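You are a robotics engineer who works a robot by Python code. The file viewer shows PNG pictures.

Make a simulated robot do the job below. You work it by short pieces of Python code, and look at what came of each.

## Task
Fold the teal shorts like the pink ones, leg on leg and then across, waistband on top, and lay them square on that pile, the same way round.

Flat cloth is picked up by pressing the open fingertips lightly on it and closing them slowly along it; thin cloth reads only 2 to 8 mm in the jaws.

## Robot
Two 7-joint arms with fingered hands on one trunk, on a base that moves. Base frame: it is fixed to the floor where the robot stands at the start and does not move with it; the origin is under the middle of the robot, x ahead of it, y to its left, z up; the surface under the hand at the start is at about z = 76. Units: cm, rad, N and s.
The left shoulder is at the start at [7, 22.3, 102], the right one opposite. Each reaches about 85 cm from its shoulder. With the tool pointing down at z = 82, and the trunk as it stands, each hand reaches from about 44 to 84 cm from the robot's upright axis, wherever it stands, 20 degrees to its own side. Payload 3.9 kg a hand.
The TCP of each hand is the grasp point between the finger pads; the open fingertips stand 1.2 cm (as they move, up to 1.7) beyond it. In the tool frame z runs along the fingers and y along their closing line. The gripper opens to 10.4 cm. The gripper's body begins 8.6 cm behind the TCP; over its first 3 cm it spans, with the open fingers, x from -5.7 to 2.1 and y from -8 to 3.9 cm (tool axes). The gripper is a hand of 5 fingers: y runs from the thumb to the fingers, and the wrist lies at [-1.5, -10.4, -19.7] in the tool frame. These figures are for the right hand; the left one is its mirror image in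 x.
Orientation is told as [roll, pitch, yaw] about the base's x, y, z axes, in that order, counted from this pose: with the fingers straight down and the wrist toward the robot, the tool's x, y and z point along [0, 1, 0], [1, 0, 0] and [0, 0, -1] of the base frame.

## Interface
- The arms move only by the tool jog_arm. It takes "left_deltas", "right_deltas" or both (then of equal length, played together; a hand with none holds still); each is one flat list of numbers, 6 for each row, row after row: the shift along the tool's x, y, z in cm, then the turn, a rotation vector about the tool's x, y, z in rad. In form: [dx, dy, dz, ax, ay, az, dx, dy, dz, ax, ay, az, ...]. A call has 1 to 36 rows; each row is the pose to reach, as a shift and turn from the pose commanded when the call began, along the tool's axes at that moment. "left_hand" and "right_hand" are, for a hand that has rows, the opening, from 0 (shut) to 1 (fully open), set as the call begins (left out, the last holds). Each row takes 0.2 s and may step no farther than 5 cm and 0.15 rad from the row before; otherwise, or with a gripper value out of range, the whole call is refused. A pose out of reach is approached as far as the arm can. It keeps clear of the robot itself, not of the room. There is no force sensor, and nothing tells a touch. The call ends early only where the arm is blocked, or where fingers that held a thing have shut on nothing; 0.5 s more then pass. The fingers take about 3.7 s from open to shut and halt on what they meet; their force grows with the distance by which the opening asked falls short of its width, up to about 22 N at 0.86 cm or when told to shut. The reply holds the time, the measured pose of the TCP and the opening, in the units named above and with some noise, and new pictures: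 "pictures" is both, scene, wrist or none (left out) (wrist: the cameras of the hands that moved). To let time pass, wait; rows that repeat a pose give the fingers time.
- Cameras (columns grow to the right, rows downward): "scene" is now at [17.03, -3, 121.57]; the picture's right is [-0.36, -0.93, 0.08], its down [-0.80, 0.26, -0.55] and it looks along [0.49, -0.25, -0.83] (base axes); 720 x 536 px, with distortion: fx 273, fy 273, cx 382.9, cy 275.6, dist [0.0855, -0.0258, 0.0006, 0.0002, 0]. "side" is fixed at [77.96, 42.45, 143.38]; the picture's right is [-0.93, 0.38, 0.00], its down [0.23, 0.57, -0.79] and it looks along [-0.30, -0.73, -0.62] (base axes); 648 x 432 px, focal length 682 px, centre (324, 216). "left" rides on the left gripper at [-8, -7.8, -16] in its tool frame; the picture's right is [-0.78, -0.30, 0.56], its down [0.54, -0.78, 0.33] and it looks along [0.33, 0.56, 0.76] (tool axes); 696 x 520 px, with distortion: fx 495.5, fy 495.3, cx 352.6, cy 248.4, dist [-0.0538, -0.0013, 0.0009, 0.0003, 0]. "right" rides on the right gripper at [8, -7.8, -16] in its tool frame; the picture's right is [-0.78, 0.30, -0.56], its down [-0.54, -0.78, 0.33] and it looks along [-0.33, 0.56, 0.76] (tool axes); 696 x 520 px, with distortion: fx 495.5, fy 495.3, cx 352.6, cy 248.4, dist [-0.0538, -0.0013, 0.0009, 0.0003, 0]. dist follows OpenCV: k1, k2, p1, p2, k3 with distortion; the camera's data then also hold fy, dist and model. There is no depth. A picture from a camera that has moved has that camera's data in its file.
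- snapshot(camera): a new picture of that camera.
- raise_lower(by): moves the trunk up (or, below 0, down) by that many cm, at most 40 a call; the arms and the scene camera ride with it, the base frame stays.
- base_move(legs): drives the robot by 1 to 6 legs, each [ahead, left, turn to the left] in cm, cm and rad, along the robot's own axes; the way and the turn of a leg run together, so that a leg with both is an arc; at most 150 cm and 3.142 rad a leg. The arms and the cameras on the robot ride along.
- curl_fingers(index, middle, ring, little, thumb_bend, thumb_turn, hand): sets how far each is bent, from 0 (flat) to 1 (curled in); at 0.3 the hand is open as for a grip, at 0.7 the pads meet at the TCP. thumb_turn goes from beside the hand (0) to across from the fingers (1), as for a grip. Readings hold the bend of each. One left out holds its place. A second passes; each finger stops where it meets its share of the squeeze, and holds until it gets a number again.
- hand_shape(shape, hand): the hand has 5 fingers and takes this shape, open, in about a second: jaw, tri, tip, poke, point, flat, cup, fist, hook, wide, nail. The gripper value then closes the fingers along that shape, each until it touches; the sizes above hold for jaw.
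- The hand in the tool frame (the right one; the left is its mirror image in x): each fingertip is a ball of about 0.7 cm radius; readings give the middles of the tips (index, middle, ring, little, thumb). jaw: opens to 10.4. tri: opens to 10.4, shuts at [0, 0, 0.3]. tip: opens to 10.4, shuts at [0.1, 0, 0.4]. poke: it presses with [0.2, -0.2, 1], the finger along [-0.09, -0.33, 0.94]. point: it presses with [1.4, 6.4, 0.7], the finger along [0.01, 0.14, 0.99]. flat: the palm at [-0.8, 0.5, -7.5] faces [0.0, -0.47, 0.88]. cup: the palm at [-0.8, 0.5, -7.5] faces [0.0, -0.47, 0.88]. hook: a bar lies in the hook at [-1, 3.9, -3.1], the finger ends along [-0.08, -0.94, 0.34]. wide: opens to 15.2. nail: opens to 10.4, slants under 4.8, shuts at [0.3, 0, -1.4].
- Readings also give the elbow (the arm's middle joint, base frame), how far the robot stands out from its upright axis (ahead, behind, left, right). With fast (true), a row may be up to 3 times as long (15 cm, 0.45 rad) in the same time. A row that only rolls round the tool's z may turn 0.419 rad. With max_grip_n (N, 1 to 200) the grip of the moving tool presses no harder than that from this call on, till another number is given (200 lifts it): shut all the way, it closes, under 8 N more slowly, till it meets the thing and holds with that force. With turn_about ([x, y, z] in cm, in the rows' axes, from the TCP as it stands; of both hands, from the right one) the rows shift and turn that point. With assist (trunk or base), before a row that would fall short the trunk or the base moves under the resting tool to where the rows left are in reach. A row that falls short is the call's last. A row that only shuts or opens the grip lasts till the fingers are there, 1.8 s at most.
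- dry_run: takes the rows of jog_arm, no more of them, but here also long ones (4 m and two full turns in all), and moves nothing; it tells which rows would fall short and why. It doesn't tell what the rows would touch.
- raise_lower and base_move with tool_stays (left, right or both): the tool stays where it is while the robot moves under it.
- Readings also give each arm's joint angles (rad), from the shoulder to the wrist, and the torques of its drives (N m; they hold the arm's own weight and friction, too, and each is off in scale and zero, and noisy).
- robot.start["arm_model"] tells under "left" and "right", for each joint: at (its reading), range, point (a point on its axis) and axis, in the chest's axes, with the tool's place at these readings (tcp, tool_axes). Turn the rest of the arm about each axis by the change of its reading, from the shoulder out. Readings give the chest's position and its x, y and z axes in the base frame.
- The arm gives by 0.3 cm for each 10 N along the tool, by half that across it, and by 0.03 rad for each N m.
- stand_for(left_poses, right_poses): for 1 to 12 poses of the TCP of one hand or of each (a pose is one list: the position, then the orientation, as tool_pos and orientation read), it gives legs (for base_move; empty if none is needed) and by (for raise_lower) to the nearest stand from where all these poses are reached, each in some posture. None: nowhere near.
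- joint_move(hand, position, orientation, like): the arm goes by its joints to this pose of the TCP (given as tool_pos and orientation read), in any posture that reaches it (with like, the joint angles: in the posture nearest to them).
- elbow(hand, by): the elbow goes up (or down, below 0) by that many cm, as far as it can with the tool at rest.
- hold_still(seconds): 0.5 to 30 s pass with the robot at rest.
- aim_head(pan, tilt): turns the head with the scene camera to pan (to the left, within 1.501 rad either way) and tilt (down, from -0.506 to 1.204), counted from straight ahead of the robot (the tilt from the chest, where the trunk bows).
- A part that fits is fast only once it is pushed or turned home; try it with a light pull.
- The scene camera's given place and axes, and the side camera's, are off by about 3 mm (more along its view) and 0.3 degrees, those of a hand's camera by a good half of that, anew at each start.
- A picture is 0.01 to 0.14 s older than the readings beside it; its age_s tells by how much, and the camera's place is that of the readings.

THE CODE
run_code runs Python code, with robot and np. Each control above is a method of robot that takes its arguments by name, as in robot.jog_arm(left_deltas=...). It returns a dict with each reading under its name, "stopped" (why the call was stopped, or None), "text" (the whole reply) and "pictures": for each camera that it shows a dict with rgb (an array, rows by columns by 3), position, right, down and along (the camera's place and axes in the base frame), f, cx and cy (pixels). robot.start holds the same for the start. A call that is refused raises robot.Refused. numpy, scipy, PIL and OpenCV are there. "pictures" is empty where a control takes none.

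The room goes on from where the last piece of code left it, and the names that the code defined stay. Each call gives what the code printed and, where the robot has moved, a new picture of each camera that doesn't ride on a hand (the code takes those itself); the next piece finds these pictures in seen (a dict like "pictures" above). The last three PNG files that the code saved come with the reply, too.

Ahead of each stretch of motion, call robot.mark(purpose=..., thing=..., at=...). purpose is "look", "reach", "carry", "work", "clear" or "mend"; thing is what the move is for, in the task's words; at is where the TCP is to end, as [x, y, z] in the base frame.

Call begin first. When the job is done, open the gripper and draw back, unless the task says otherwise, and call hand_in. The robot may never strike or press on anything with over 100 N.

Request:
begin()

```text
The code runs in /workdir/runs/start0.
clock: 0.0
left_tool_pos: [46.61, 12.08, 99.25]
left_orientation: [0.0, 0.002, 0.0]
left_finger_gap: 10.38
left_shape: jaw
left_bend: [0.3, 0.3, 0.3, 0.3, 0.3, 0.97]
left_fingertips: [[-0.65, 5.81, 0.33], [1.1, 5.94, 0.39], [2.8, 5.97, -0.03], [4.31, 5.74, -1.93], [-0.01, -5.96, 0.19]]
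left_joint angles: [2.101, 0.717, -1.323, 2.103, 1.375, -1.717, 1.34]
left_joint torques: [7.41, -0.08, 7.95, -2.83, -0.56, 0.08, -0.09]
left_elbow: [31.5, 42.4, 110.6]
right_tool_pos: [42.86, -24.59, 107.96]
right_orientation: [-0.007, 0.0, 0.002]
right_finger_gap: 10.38
right_shape: jaw
right_bend: [0.3, 0.3, 0.3, 0.3, 0.3, 0.97]
right_fingertips: [[0.68, 5.82, 0.24], [-1.08, 5.85, 0.38], [-2.77, 5.87, -0.08], [-4.33, 5.71, -1.85], [0.0, -5.9, 0.19]]
right_joint angles: [0.15, 2.288, 0.656, 2.046, 1.976, -1.189, 0.853]
right_joint torques: [6.65, 6.28, 4.91, -3.77, -0.48, 0.38, 0.08]
right_elbow: [9.89, -46.2, 124.3]
trunk travel left (down, up): [-14.8, 24.4]
robot x, y, heading: [-0.12, -0.13, -0.005]
stands out: [54.0, 43.0, 49.0, 54.0]
chest position: [3.21, -0.05, 102.72]
chest axes: [[0.9776, 0.0001, -0.2107], [0.0, 1.0, 0.0005], [0.2107, -0.0004, 0.9776]]
head pan, tilt: [-0.372, 0.794]
at 0 s; pictures: scene, side
```

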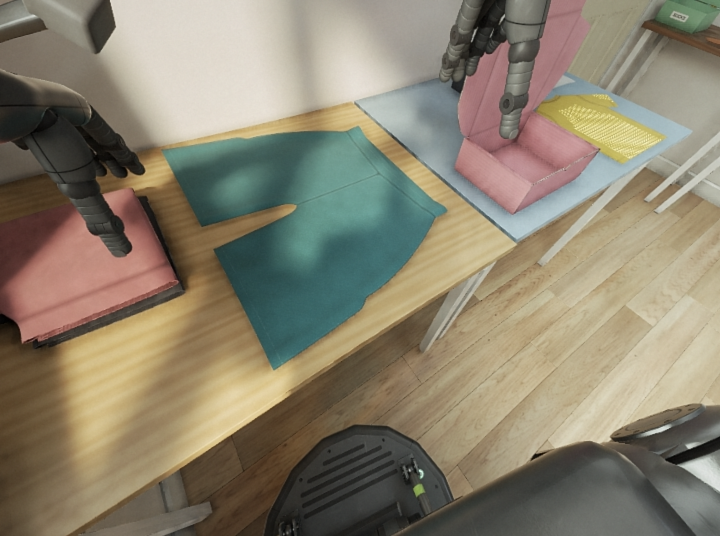

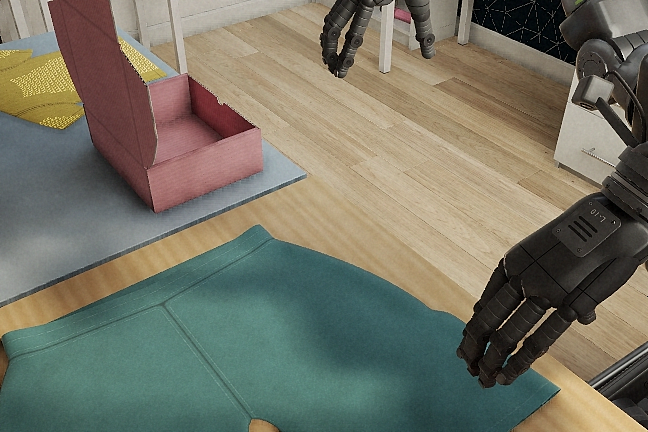

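```python
from PIL import Image
import cv2
print(robot.start.keys())
print(robot.start['arm_model'])
P={}
for c in ['scene','side','left','right']:
    r=robot.snapshot(camera=c)
    P[c]=r['pictures'][c]
    print(c,{k:v for k,v in P[c].items() if k!='rgb'})
Image.fromarray(P['scene']['rgb']).resize((1440,1072),Image.LANCZOS).save('scene.png')
Image.fromarray(P['left']['rgb']).save('left.png')
Image.fromarray(P['right']['rgb']).save('right.png')
```

```text
dict_keys(['stopped', 'text', 'clock', 'left_tool_pos', 'left_orientation', 'left_finger_gap', 'left_shape', 'left_bend', 'left_fingertips', 'left_joint angles', 'left_joint torques', 'left_elbow', 'right_tool_pos', 'right_orientation', 'right_finger_gap', 'right_shape', 'right_bend', 'right_fingertips', 'right_joint angles', 'right_joint torques', 'right_elbow', 'trunk travel left (down, up)', 'robot x, y, heading', 'stands out', 'chest position', 'chest axes', 'head pan, tilt', 'pictures', 'arm_model'])
{'left': {'at': [2.10225, 0.71716, -1.32348, 2.10242, 1.37445, -1.71705, 1.34041], 'range': [[-1.15192, 2.96706], [-0.40143, 2.56563], [-2.56563, 2.56563], [0.03491, 2.51327], [-2.86234, 2.86234], [-2.00713, 2.00713], [-3.00197, 3.00197]], 'point': [[3.85, 15.4, 0.03], [3.85, 22.35, 0.03], [10.23, 28.81, 3.79], [25.97, 42.42, 13.63], [27.88, 33.5, 17.42], [28.64, 13.7, 22.91], [32.8, 13.69, 19.31]], 'axis': [[-0.0001, -1.0, 0.0004], [-0.5079, 0.0004, 0.8614], [-0.6493, -0.6573, -0.3825], [0.631, -0.1849, -0.7534], [-0.0369, 0.963, -0.2671], [-0.6369, -0.2286, -0.7362], [-0.7565, 0.0012, 0.654]], 'slides': [False, False, False, False, False, False, False], 'tcp': [43.0, 12.17, 5.83], 'tool_axes': [[0.0007, 1.0, -0.0011], [0.9776, -0.0004, 0.2105], [0.2105, -0.0012, -0.9776]]}, 'right': {'at': [0.14923, 2.28865, 0.65712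, 2.045, 1.97641, -1.18805, 0.85382], 'range': [[-1.15192, 2.96706], [-0.40143, 2.56563], [-2.56563, 2.56563], [0.03491, 2.51327], [-2.86234, 2.86234], [-2.00713, 2.00713], [-3.00197, 3.00197]], 'point': [[3.85, -15.31, 0.05], [3.85, -22.26, 0.05], [2.88, -29.66, 6.44], [2.04, -46.12, 22.51], [9.1, -40.31, 26.26], [23.08, -25.88, 30.64], [27.25, -25.91, 27.05]], 'axis': [[-0.0001, -1.0, 0.0004], [-0.9887, 0.0, -0.1501], [-0.0988, -0.753, 0.6506], [-0.6934, 0.5211, 0.4978], [0.6801, 0.7014, 0.2132], [0.4923, -0.6525, 0.5761], [0.7579, -0.0042, -0.6523]], 'slides': [False, False, False, False, False, False, False], 'tcp': [37.48, -24.5, 13.58], 'tool_axes': [[-0.0009, 1.0, -0.0074], [0.9771, 0.0024, 0.2127], [0.2127, -0.007, -0.9771]]}}
scene {'position': array([ 17.03,  -3.  , 121.57]), 'right': array([-0.3557, -0.9315,  0.0762]), 'down': array([-0.7968,  0.2596, -0.5457]), 'along': array([ 0.4885, -0.2549, -0.8345]), 'f': 273.0, 'cx': 382.9, 'cy': 275.6, 'fy': 273.0, 'dist': array([ 0.0855, -0.0258,  0.0006,  0.0002,  0.    ]), 'model': 'radial', 'age_s': 0.027}
side {'position': array([ 77.96,  42.45, 143.38]), 'right': array([-0.9257,  0.3783,  0.    ]), 'down': array([ 0.234 ,  0.5727, -0.7856]), 'along': array([-0.2972, -0.7272, -0.6187]), 'f': 682.4, 'cx': 324.0, 'cy': 216.0, 'age_s': 0.104}
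left {'position': array([ 38.76,   3.99, 115.31]), 'right': array([-0.2968, -0.7764, -0.5559]), 'down': array([-0.7774,  0.5346, -0.3315]), 'along': array([ 0.5546,  0.3338, -0.7623]), 'f': 495.5, 'cx': 352.6, 'cy': 248.4, 'fy': 495.3, 'dist': array([-0.0538, -0.0013,  0.0009,  0.0003,  0.    ]), 'model': 'radial', 'age_s': 0.038}
right {'position': array([ 35.07, -16.37, 123.72]), 'right': array([ 0.2978, -0.7717,  0.5619]), 'down': array([-0.775 , -0.5392, -0.3297]), 'along': array([ 0.5575, -0.3373, -0.7586]), 'f': 495.5, 'cx': 352.6, 'cy': 248.4, 'fy': 495.3, 'dist': array([-0.0538, -0.0013,  0.0009,  0.0003,  0.    ]), 'model': 'radial', 'age_s': 0.028}
at 0 s; pictures: scene.png, left.png, right.png
```

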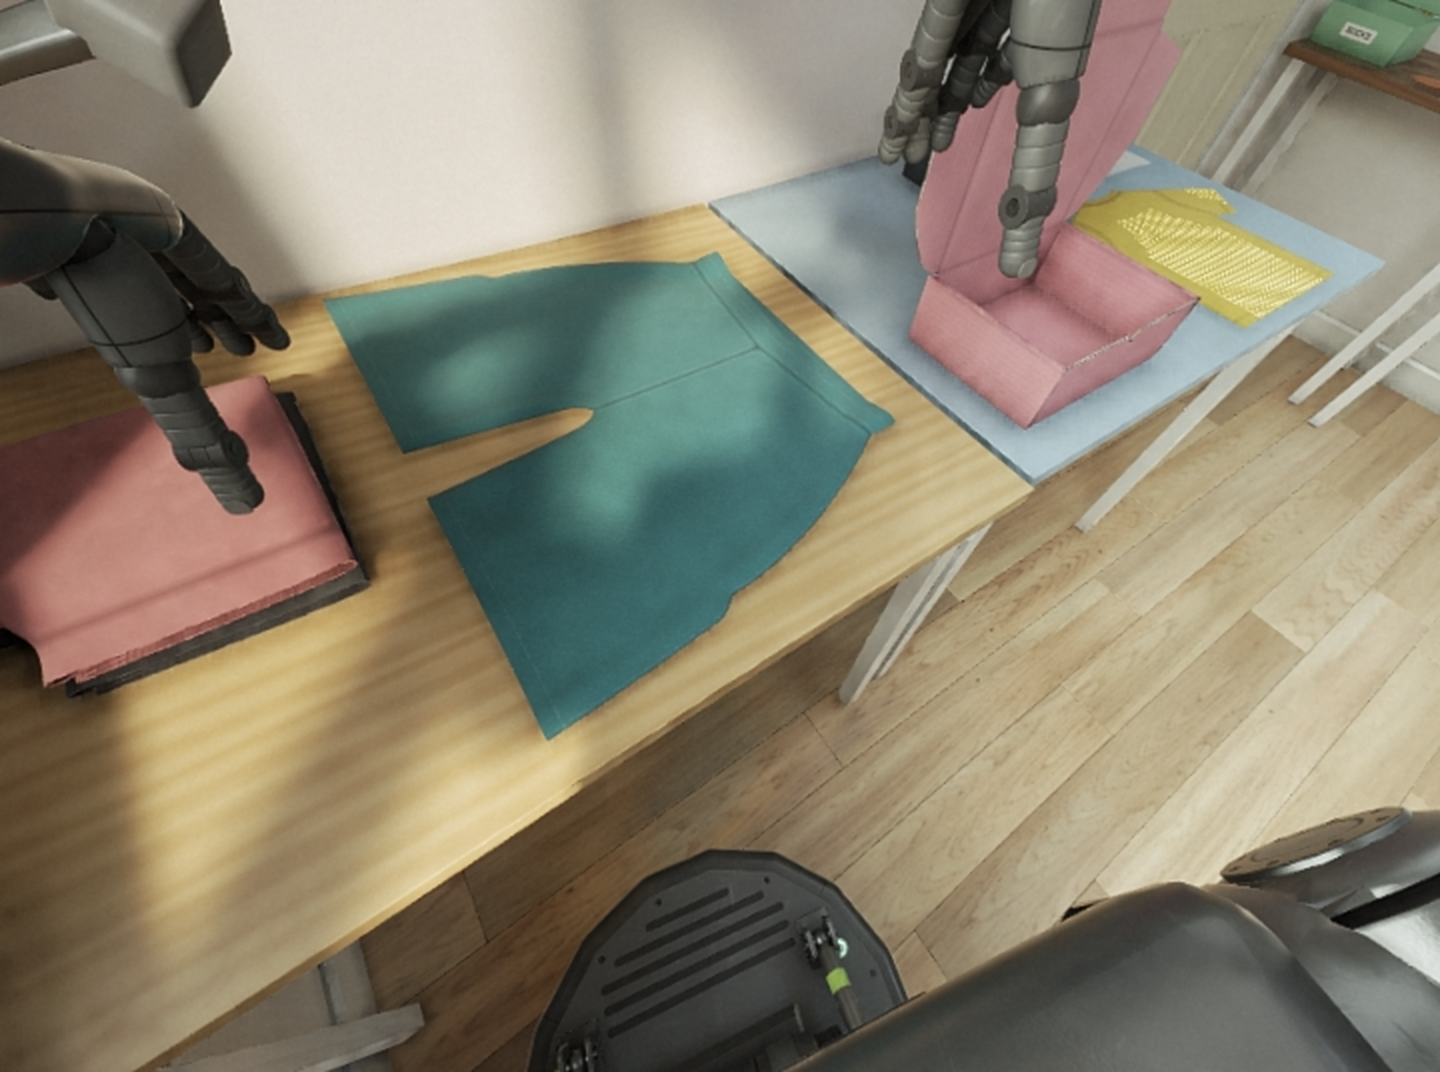

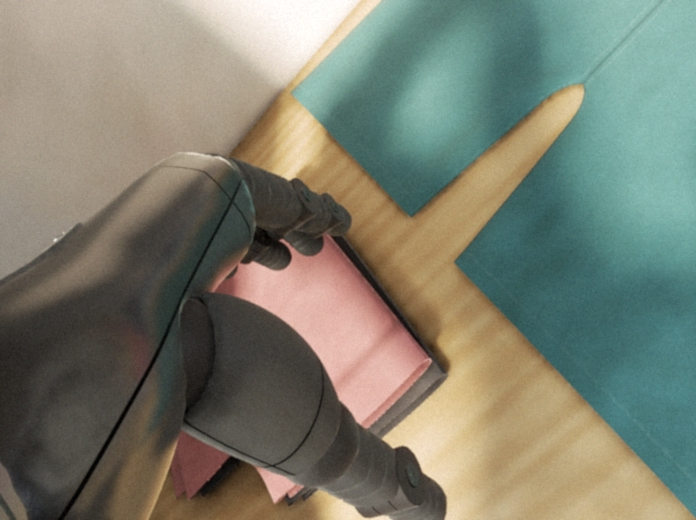

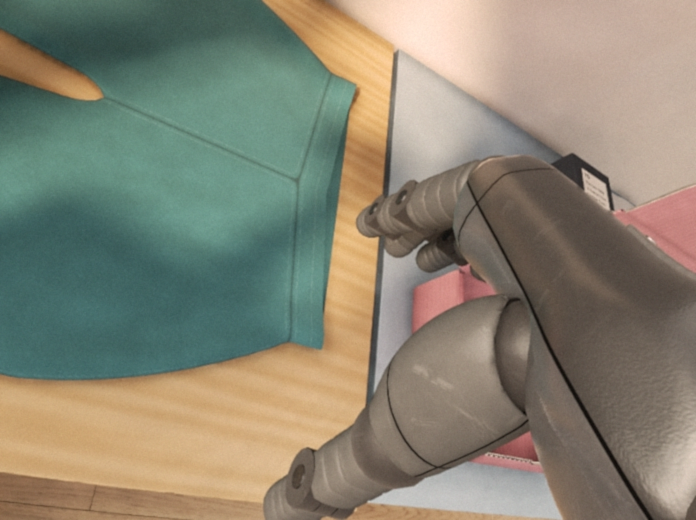

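```python
def K_(c): return np.array([[c['f'],0,c['cx']],[0,c.get('fy',c['f']),c['cy']],[0,0,1.]])
def Rc(c): return np.array([c['right'],c['down'],c['along']],float)
def D_(c): return np.array(c.get('dist',np.zeros(5)),float)
def ray(c,u,v):
    p=cv2.undistortPointsIter(np.array([[[u,v]]],float),K_(c),D_(c),None,None,(3,100,1e-9))[0,0]
    d=Rc(c).T@np.array([p[0],p[1],1]);return d/np.linalg.norm(d)
def unp(c,u,v,z=76):
    d=ray(c,u,v);o=np.array(c['position'],float);return o+d*(z-o[2])/d[2]
def proj(c,X):
    X=np.atleast_2d(np.array(X,float));Y=(X-np.array(c['position']))@Rc(c).T
    x=Y[:,0]/Y[:,2];y=Y[:,1]/Y[:,2];k1,k2,p1,p2,k3=D_(c);r2=x*x+y*y
    f=1+k1*r2+k2*r2**2+k3*r2**3
    xd=x*f+2*p1*x*y+p2*(r2+2*x*x);yd=y*f+p1*(r2+2*y*y)+2*p2*x*y
    uv=np.c_[c['f']*xd+c['cx'],c.get('fy',c['f'])*yd+c['cy']]
    uv[(Y[:,2]<=0)|(r2>3.2)]=-1000
    return uv
def tri(obs):
    A=np.zeros((3,3));b=np.zeros(3)
    for c,u,v in obs:
        d=ray(c,u,v);M=np.eye(3)-np.outer(d,d);A+=M;b+=M@np.array(c['position'])
    X=np.linalg.solve(A,b)
    return X,[np.round(proj(c,X)[0]-[u,v],1) for c,u,v in obs]
def top(c,z=76,xr=(20,95),yr=(-50,60),s=10,grid=True):
    H=int((xr[1]-xr[0])*s);W=int((yr[1]-yr[0])*s)
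    xs=xr[1]-(np.arange(H)+.5)/s;ys=yr[1]-(np.arange(W)+.5)/s
    X,Y=np.meshgrid(xs,ys,indexing='ij')
    uv=proj(c,np.c_[X.ravel(),Y.ravel(),np.full(X.size,z)]).astype(np.float32)
    im=cv2.remap(c['rgb'],uv[:,0].reshape(H,W),uv[:,1].reshape(H,W),cv2.INTER_CUBIC)
    if grid:
        g=im.copy()
        for x in range(int(np.ceil(xr[0]/5)*5),int(xr[1])+1,5):
            r=int((xr[1]-x)*s);cv2.line(g,(0,r),(W,r),(255,255,255),1)
        for y in range(int(np.ceil(yr[0]/5)*5),int(yr[1])+1,5):
            r=int((yr[1]-y)*s);cv2.line(g,(r,0),(r,H),(255,255,255),1)
        im=cv2.addWeighted(im,.8,g,.2,0)
        for x in range(int(np.ceil(xr[0]/5)*5),int(xr[1])+1,5):
            cv2.putText(im,str(x),(2,int((xr[1]-x)*s)+4),0,.4,(0,0,255),1)
        for y in range(int(np.ceil(yr[0]/5)*5),int(yr[1])+1,5):
            cv2.putText(im,str(y),(int((yr[1]-y)*s)-8,12),0,.4,(0,0,255),1)
    return im
def save(im,n): Image.fromarray(im).save(n)
def crop(c,u0,v0,u1,v1,k=4):
    return cv2.resize(c['rgb'][v0:v1,u0:u1],None,fx=k,fy=k,interpolation=cv2.INTER_CUBIC)
P0=dict(P)
for nm,ob in {'crotch':[(P['scene'],296.5,205),(P['left'],584,85),(P['right'],104,96),(P['side'],252,419)],
 'waistnear':[(P['scene'],447,211),(P['right'],323,349),(P['side'],258,224)],
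 'waistmid':[(P['scene'],379,174),(P['right'],298,181),(P['side'],164,304)],
 'heminnear':[(P['scene'],214,249),(P['left'],455,262)],
 'heminfar':[(P['scene'],202,226.5),(P['left'],413,217)],
 'hemoutfar':[(P['scene'],162.5,150),(P['left'],291,94)],
 'hemoutnear':[(P['scene'],274.5,370),(P['side'],560,389)],
 'waistfar':[(P['scene'],358.5,126),(P['right'],357,86),(P['side'],2,336)],
 'pinkcorner':[(P['scene'],177,281),(P['left'],431,360)],
 'darkcorner':[(P['scene'],185,291),(P['left'],447,376)],
 }.items():
    print(nm,*tri(ob))
robot.mark(purpose='look',thing='pink shorts on the pile',at=[46.6,12.1,99.3])
r=robot.aim_head(pan=0.35,tilt=0.75)
S1=r['pictures']['scene']
save(top(P['scene']),'t0.png')
save(top(S1),'t1.png')
save(crop(S1,0,0,720,536,2),'s1.png')
```

```text
crotch [67.73103684 -4.94369811 76.09451953] [array([0.3, 0.3]), array([-3.4,  1.8]), array([0.1, 1. ]), array([-1. , -1.9])]
waistnear [ 56.10838098 -38.31808049  76.28462926] [array([ 0.9, -0.6]), array([-1.4, -0.4]), array([-0. ,  0.6])]
waistmid [ 73.42641756 -27.14749324  76.13981739] [array([-0.1, -0.1]), array([-2. ,  0.9]), array([-1.4, -1.2])]
heminnear [59.42114154 12.26280116 76.45896381] [array([ 0.3, -0.1]), array([-0.4,  0.4])]
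heminfar [65.90441824 13.90199343 76.58533544] [array([ 0.5, -0.2]), array([-0.7,  0.8])]
hemoutfar [95.48337409 21.68691341 75.39269526] [array([-0.7,  0.1]), array([ 0.7, -0.8])]
hemoutnear [32.34301507  5.46250835 76.45552998] [array([-0.4,  0.5]), array([-0.6, -0.3])]
waistfar [ 93.8974423  -28.32172105  77.04948907] [array([-0.2, -0. ]), array([-0.9,  0.6]), array([-0.9, -1. ])]
pinkcorner [51.83657599 17.18402055 78.78073922] [array([ 0.8, -0.2]), array([-1.1,  0.8])]
darkcorner [50.59632919 16.89134412 77.2187889 ] [array([-0.1,  0. ]), array([ 0.1, -0.1])]
at 1 s; pictures: scene, side, t0.png, t1.png, s1.png
```

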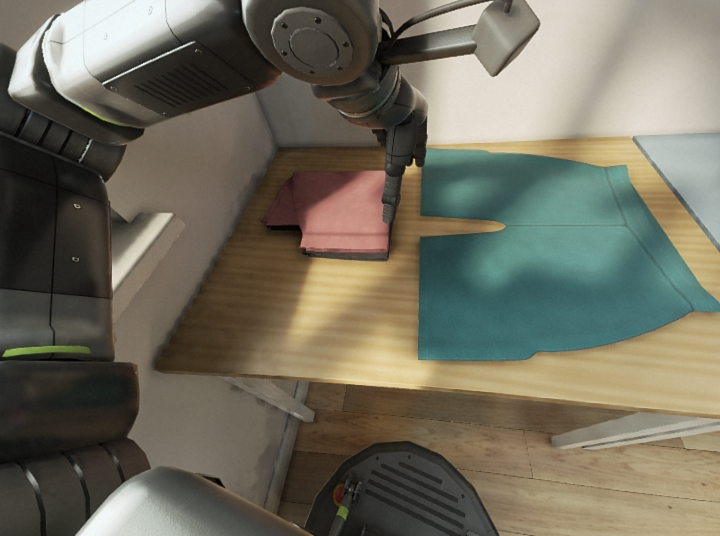

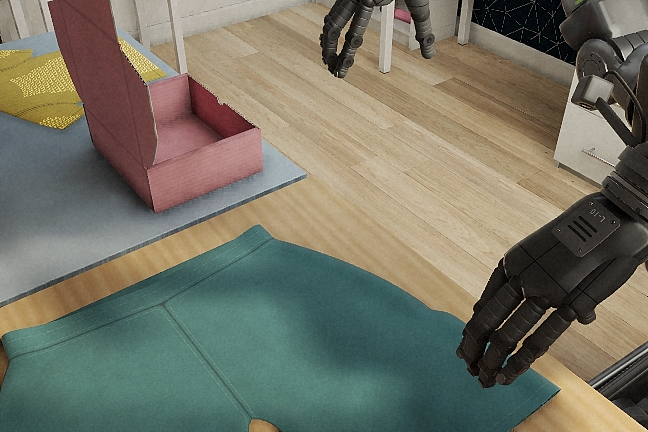

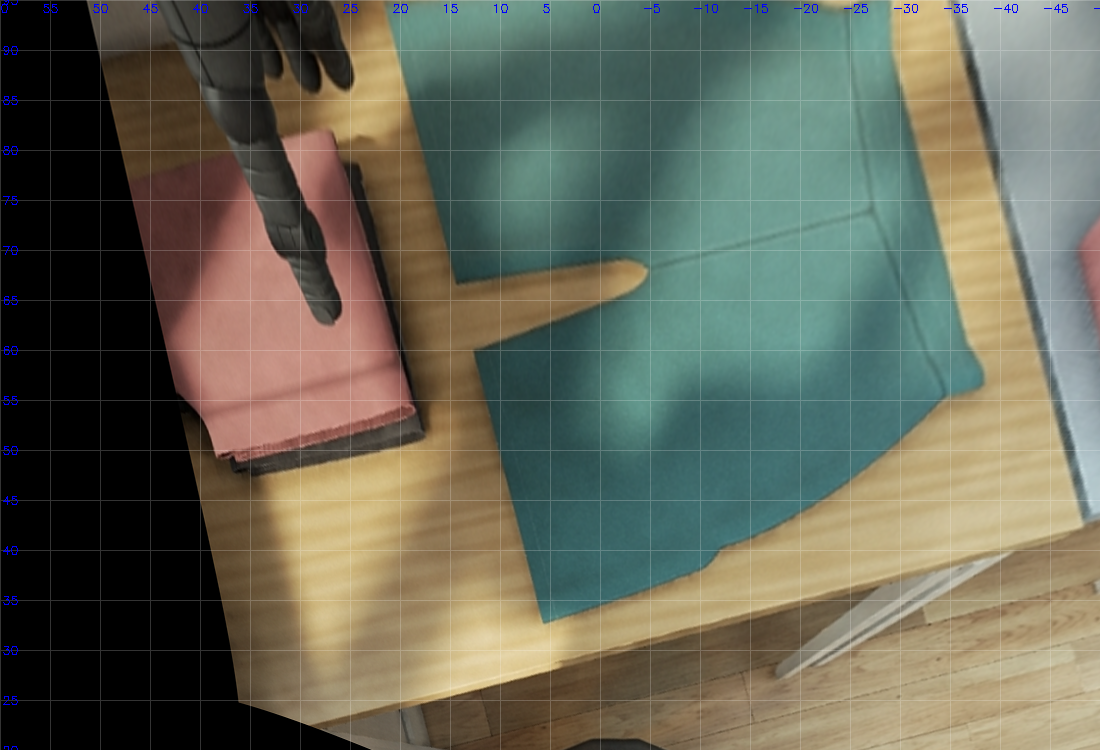

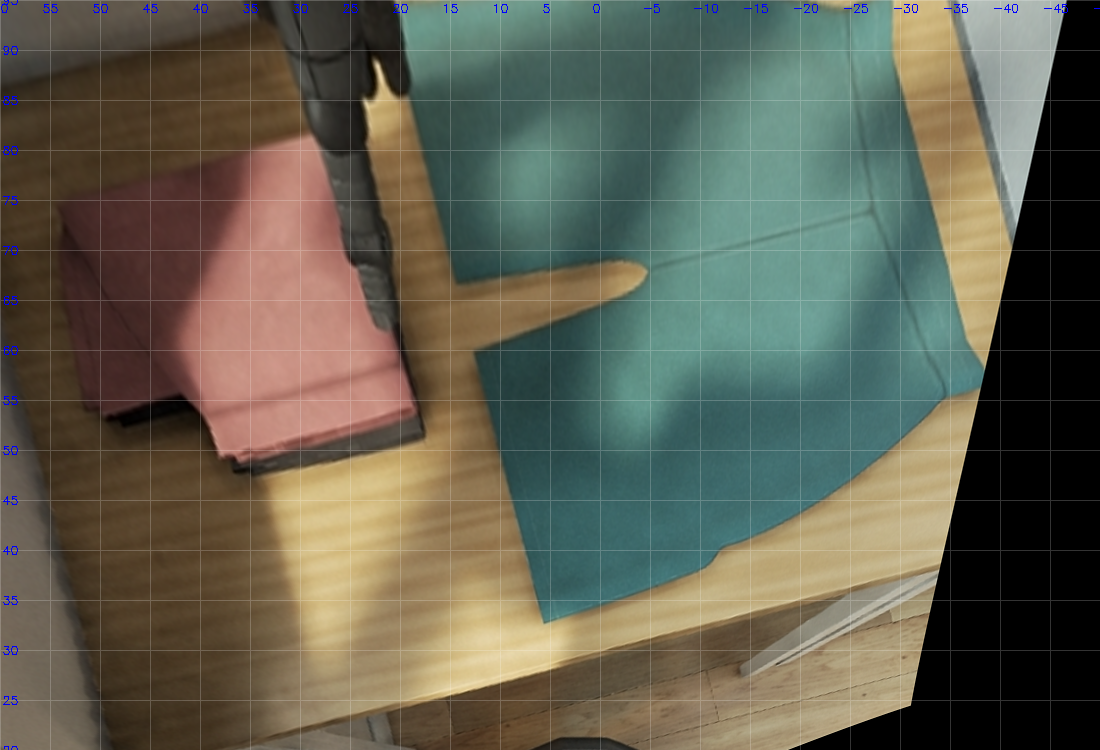

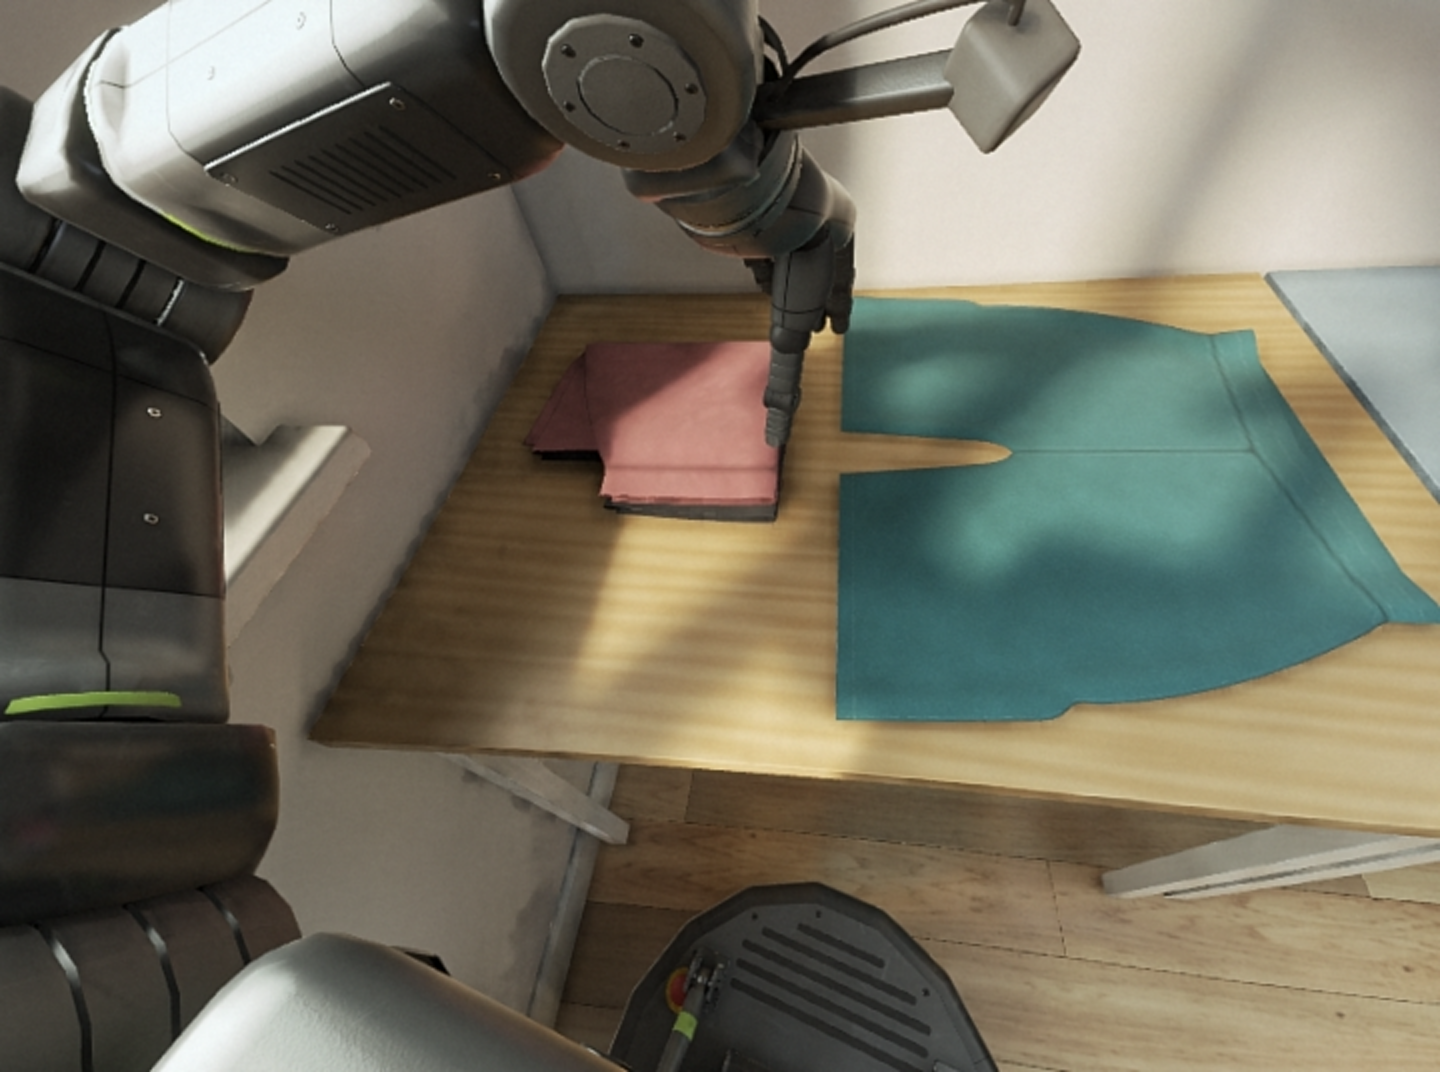

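```python
def avg(cam,n=4):
    ims=[]
    for i in range(n):
        c=robot.snapshot(camera=cam)['pictures'][cam];ims.append(c['rgb'].astype(float))
    c=dict(c);c['rgb']=np.clip(np.mean(ims,0),0,255).astype(np.uint8);return c
S1=avg('scene');L0=avg('left');R0=avg('right');SD0=avg('side')
a=unp(S1,155,370.5);b=unp(S1,715,415);print('front',a,b,np.degrees(np.arctan2(a[0]-b[0],a[1]-b[1])))
a=unp(S1,278,147.5);b=unp(S1,631,136.5);print('back',a,b,np.degrees(np.arctan2(a[0]-b[0],a[1]-b[1])))
TH=np.radians(14.0)
EU=np.array([np.cos(TH),np.sin(TH),0]);EV=np.array([-np.sin(TH),np.cos(TH),0]);EZ=np.array([0,0,1.])
TM=np.array([EU,EV,EZ])
def T(X): return TM@np.array(X,float)
def B(U): return TM.T@np.array(U,float)
def topT(c,z=76,xr=(20,105),yr=(-62,50),s=10,grid=True):
    c2=dict(c);c2['position']=T(c['position'])
    for k in ['right','down','along']: c2[k]=T(c[k])
    return top(c2,z,xr,yr,s,grid)
save(topT(S1,76.2),'t1.png')
save(topT(S1,78.7,(45,90),(-5,50),20),'t2.png')
save(topT(L0,78.7,(45,90),(-5,50),20),'t3.png')
```

```text
front [17.47469048 47.44848885 76.        ] [ 38.35685885 -33.54911794  76.        ] -14.456737406355918
back [84.38954166 65.43370631 76.        ] [109.21723662 -31.40013545  76.        ] -14.380564446861728
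at 1 s; pictures: t1.png, t2.png, t3.png
```

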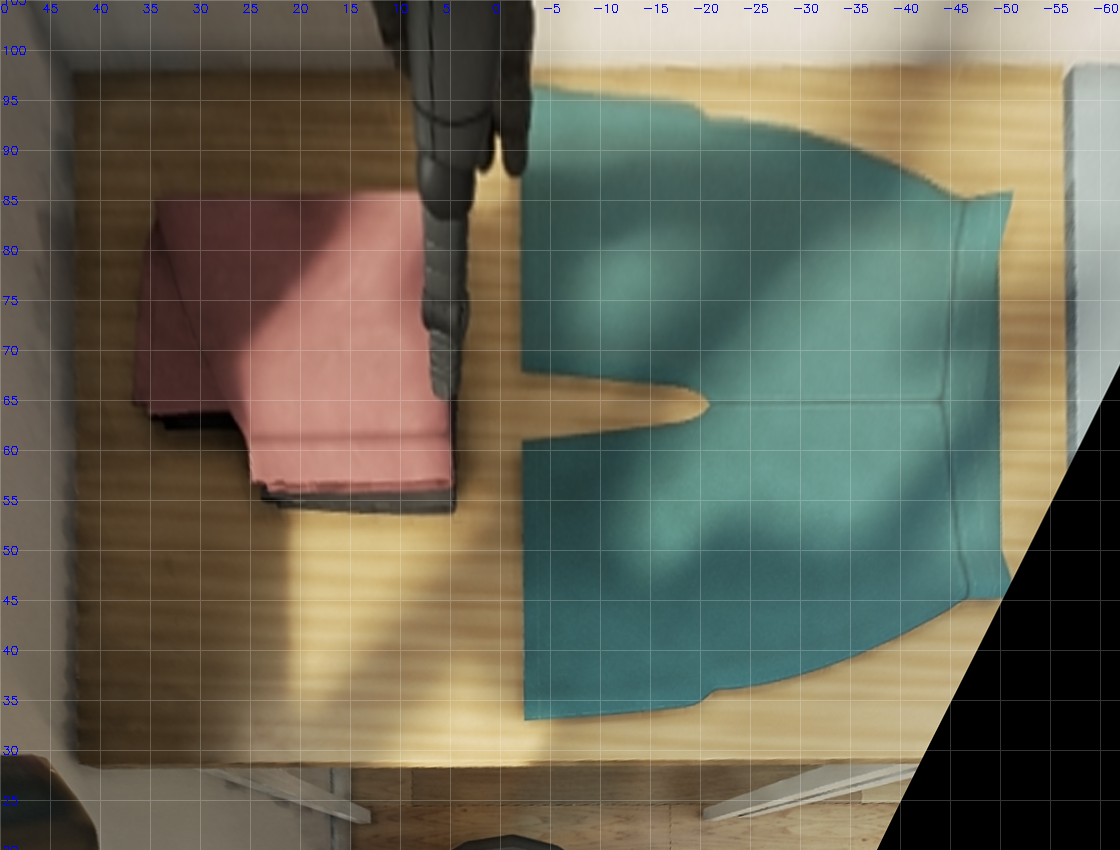

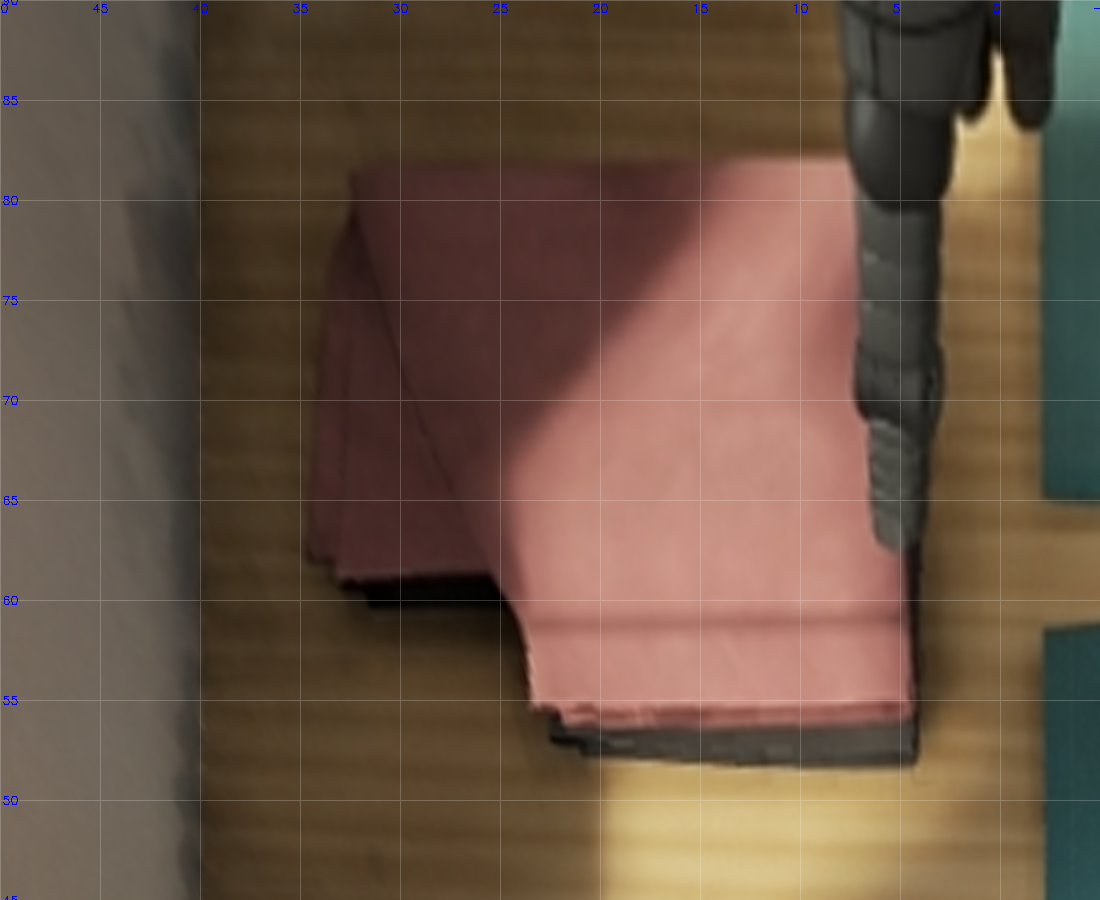

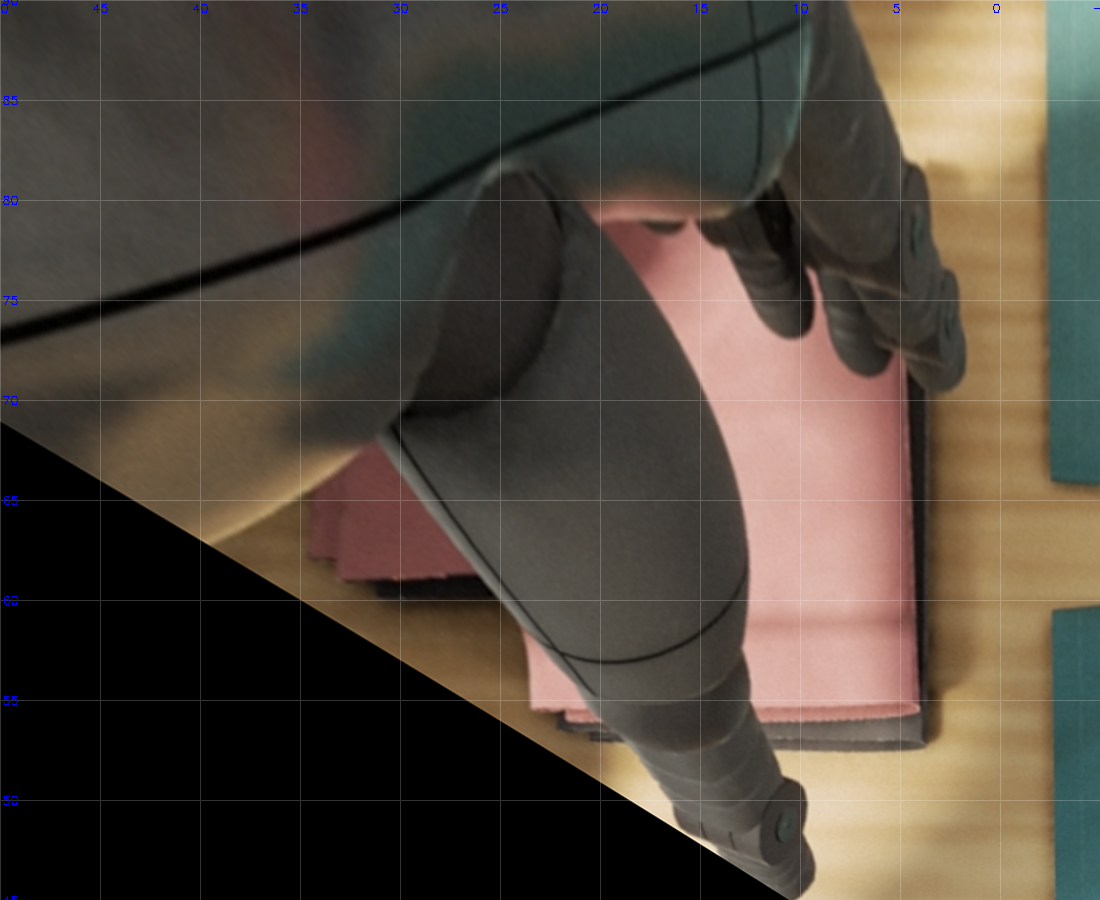

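```python
from scipy.spatial.transform import Rotation as Rot
from scipy.optimize import least_squares
TH=np.radians(14.4)
EU=np.array([np.cos(TH),np.sin(TH),0]);EV=np.array([-np.sin(TH),np.cos(TH),0])
TM=np.array([EU,EV,EZ])
S0=P0['scene']
np.set_printoptions(precision=2,suppress=True,linewidth=160)
for z in [15,25,35]:
    print('base',z,unp(S0,358,425,z),unp(S0,267,530,z),unp(S0,450,495,z),unp(S1,408,442,z),unp(S1,305,525,z),unp(S1,498,534,z))
print('legs',T(unp(S0,424,351,0)),T(unp(S1,312,420,0)),T(unp(S1,555,446,0)),T(unp(S0,541,265,0)))
print('wall floor',T(unp(S1,297,390,0)),T(unp(S1,277,480,0)),T(unp(S1,266,505,0)))
AM=robot.start['arm_model']
R0m=np.array([[0,1,0],[1,0,0],[0,0,-1.]]).T
def fk(h,q,allp=False):
    m=AM[h];R=np.eye(3);t=np.zeros(3);pts=[]
    for i in range(7):
        a=np.array(m['axis'][i]);a=a/np.linalg.norm(a);p=np.array(m['point'][i])
        pts.append(R@p+t)
        Ri=cv2.Rodrigues(a*(q[i]-m['at'][i]))[0]
        t=R@(p-Ri@p)+t;R=R@Ri
    pos=R@np.array(m['tcp'])+t;Ro=R@np.array(m['tool_axes']).T
    return (pos,Ro,np.array(pts)) if allp else (pos,Ro)
def ori(rpy): return Rot.from_euler('xyz',rpy).as_matrix()@R0m
def oriT(yaw=0,tilt=0,roll=0):
    # degrees, in table axes; tilt>0: fingers point toward tool +y (away from the wrist)
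    return Rot.from_euler('z',TH+np.radians(yaw)).as_matrix()@Rot.from_euler('x',np.radians(roll)).as_matrix()@Rot.from_euler('y',-np.radians(tilt)).as_matrix()@R0m
def rpy(R): return Rot.from_matrix(R@R0m.T).as_euler('xyz')
C0p=np.array(robot.start['chest position']);C0R=np.array(robot.start['chest axes']).T
def chest(u,v,hd,dz=0):
    Rz=Rot.from_euler('z',TH+np.radians(hd)).as_matrix()
    return B([u,v,0])+Rz@(C0p+[0,0,dz]),Rz@C0R
def ik(h,pos,R,ch,q0,w=0.02,mid=0.0):
    cp,cR=ch;p=cR.T@(pos-cp);Rr=cR.T@R
    rg=np.array(AM[h]['range']);q0=np.clip(q0,rg[:,0]+.031,rg[:,1]-.031)
    def f(q):
        a,b=fk(h,q);return np.r_[a-p,30*cv2.Rodrigues(b@Rr.T)[0].ravel(),w*(q-q0),mid*((q-rg.mean(1))/(rg[:,1]-rg[:,0])*2)**3]
    s=least_squares(f,q0,bounds=(rg[:,0]+.03,rg[:,1]-.03),max_nfev=60)
    return s.x,np.linalg.norm(s.fun[:6])
for h in ['left','right']:
    p,R,pts=fk(h,AM[h]['at'],True);print(C0p+C0R@p, rpy(C0R@R), (C0R@pts.T).T+C0p)
def pose(U,R): return [float(x) for x in np.r_[B(U),rpy(R)]]
print(robot.stand_for(left_poses=[pose([92,-8,77.3],oriT())],right_poses=[pose([81,-45,77.3],oriT())])['text'])
print(robot.stand_for(left_poses=[pose([38,-8,78],oriT())],right_poses=[pose([48,-45,78],oriT())])['text'])
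print(robot.stand_for(left_poses=[pose([92,-8,77.3],oriT()),pose([38,-8,78],oriT())],right_poses=[pose([81,-45,77.3],oriT()),pose([48,-45,78],oriT())])['text'])
print(robot.stand_for(left_poses=[pose([39,-23,77.5],oriT(90))],right_poses=[pose([62,-23,77.5],oriT(90))])['text'])
print(robot.stand_for(left_poses=[pose([82,29,81],oriT(0))],right_poses=[pose([82,7,81],oriT(0))])['text'])
```

```text
base 15 [25.9  -6.11 15.  ] [11.49 24.52 15.  ] [ -0.85 -26.65  15.  ] [26.05  5.4  15.  ] [-2.45 27.8  15.  ] [ 14.47 -23.3   15.  ]
base 25 [25.07 -5.82 25.  ] [12.01 21.94 25.  ] [  0.83 -24.43  25.  ] [25.23  5.16 25.  ] [-0.6  25.46 25.  ] [ 14.74 -20.86  25.  ]
base 35 [24.24 -5.53 35.  ] [12.53 19.35 35.  ] [  2.51 -22.22  35.  ] [24.42  4.91 35.  ] [ 1.25 23.12 35.  ] [ 15.   -18.41  35.  ]
legs [ 32.01 -52.98   0.  ] [32.06 37.07  0.  ] [ 32.06 -52.82   0.  ] [  33.28 -140.47    0.  ]
wall floor [42.55 46.4   0.  ] [13.09 44.85  0.  ] [ 6.4  46.39  0.  ]
[46.48 12.12 99.37] [-0.  0. -0.] [[  6.98  15.35 101.95]
 [  6.98  22.3  101.95]
 [ 14.01  28.76 104.28]
 [ 31.47  42.37 110.59]
 [ 34.14  33.45 113.89]
 [ 36.04  13.64 119.09]
 [ 39.34  13.64 114.69]]
[ 42.71 -24.55 108.09] [-0.01 -0.    0.  ] [[  6.98 -15.36 101.95]
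 [  6.98 -22.31 101.95]
 [  7.38 -29.71 108.39]
 [  9.95 -46.18 124.27]
 [ 17.64 -40.37 126.45]
 [ 32.23 -25.94 127.8 ]
 [ 35.55 -25.97 123.41]]
legs: [[22.5, -7.5, 0.0]]
by: 0.0
legs: []
by: 0.0
legs: None
by: None
legs: [[15.0, -7.5, 0.0]]
by: 0.0
legs: [[15.0, 15.0, 0.0], [0.0, 0.0, 0.262]]
by: 0.0
at 1 s; pictures: scene, side
```

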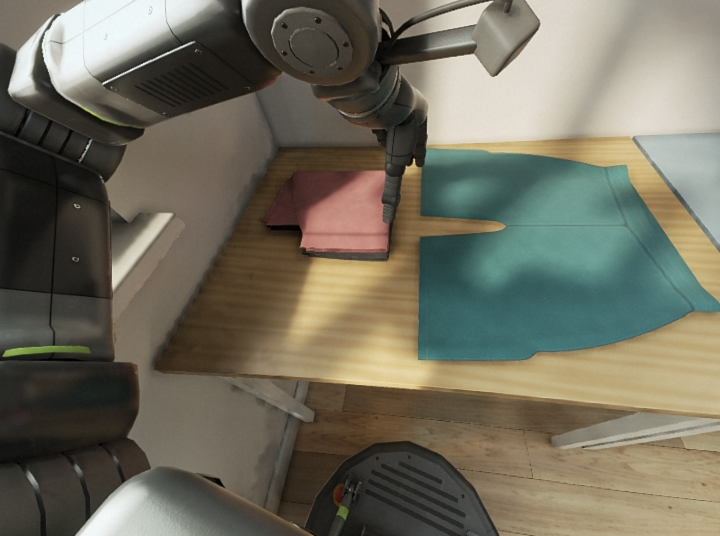

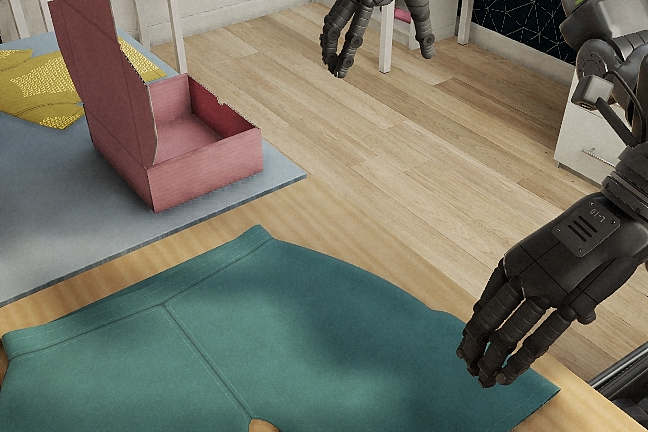

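```python
save(topT(R0,76.2,(28,100),(-58,-10),16),'t1.png')
save(topT(SD0,76.2,(28,100),(-58,0),16),'t2.png')
save(topT(L0,76.2,(40,102),(-40,10),16),'t3.png')
for p in [(278,147),(266,120),(257,98)]:
    d=T(ray(S1,*p));o=T(S1['position'])
    print([o+d*(v-o[1])/d[1] for v in (43,44.5,46)])
```

```text
[array([99.25, 43.  , 75.46]), array([102. ,  44.5,  73.9]), array([104.75,  46.  ,  72.34])]
[array([98.74, 43.  , 83.74]), array([101.47,  44.5 ,  82.46]), array([104.21,  46.  ,  81.18])]
[array([98.79, 43.  , 89.34]), array([101.53,  44.5 ,  88.25]), array([104.26,  46.  ,  87.16])]
at 1 s; pictures: t1.png, t2.png, t3.png
```

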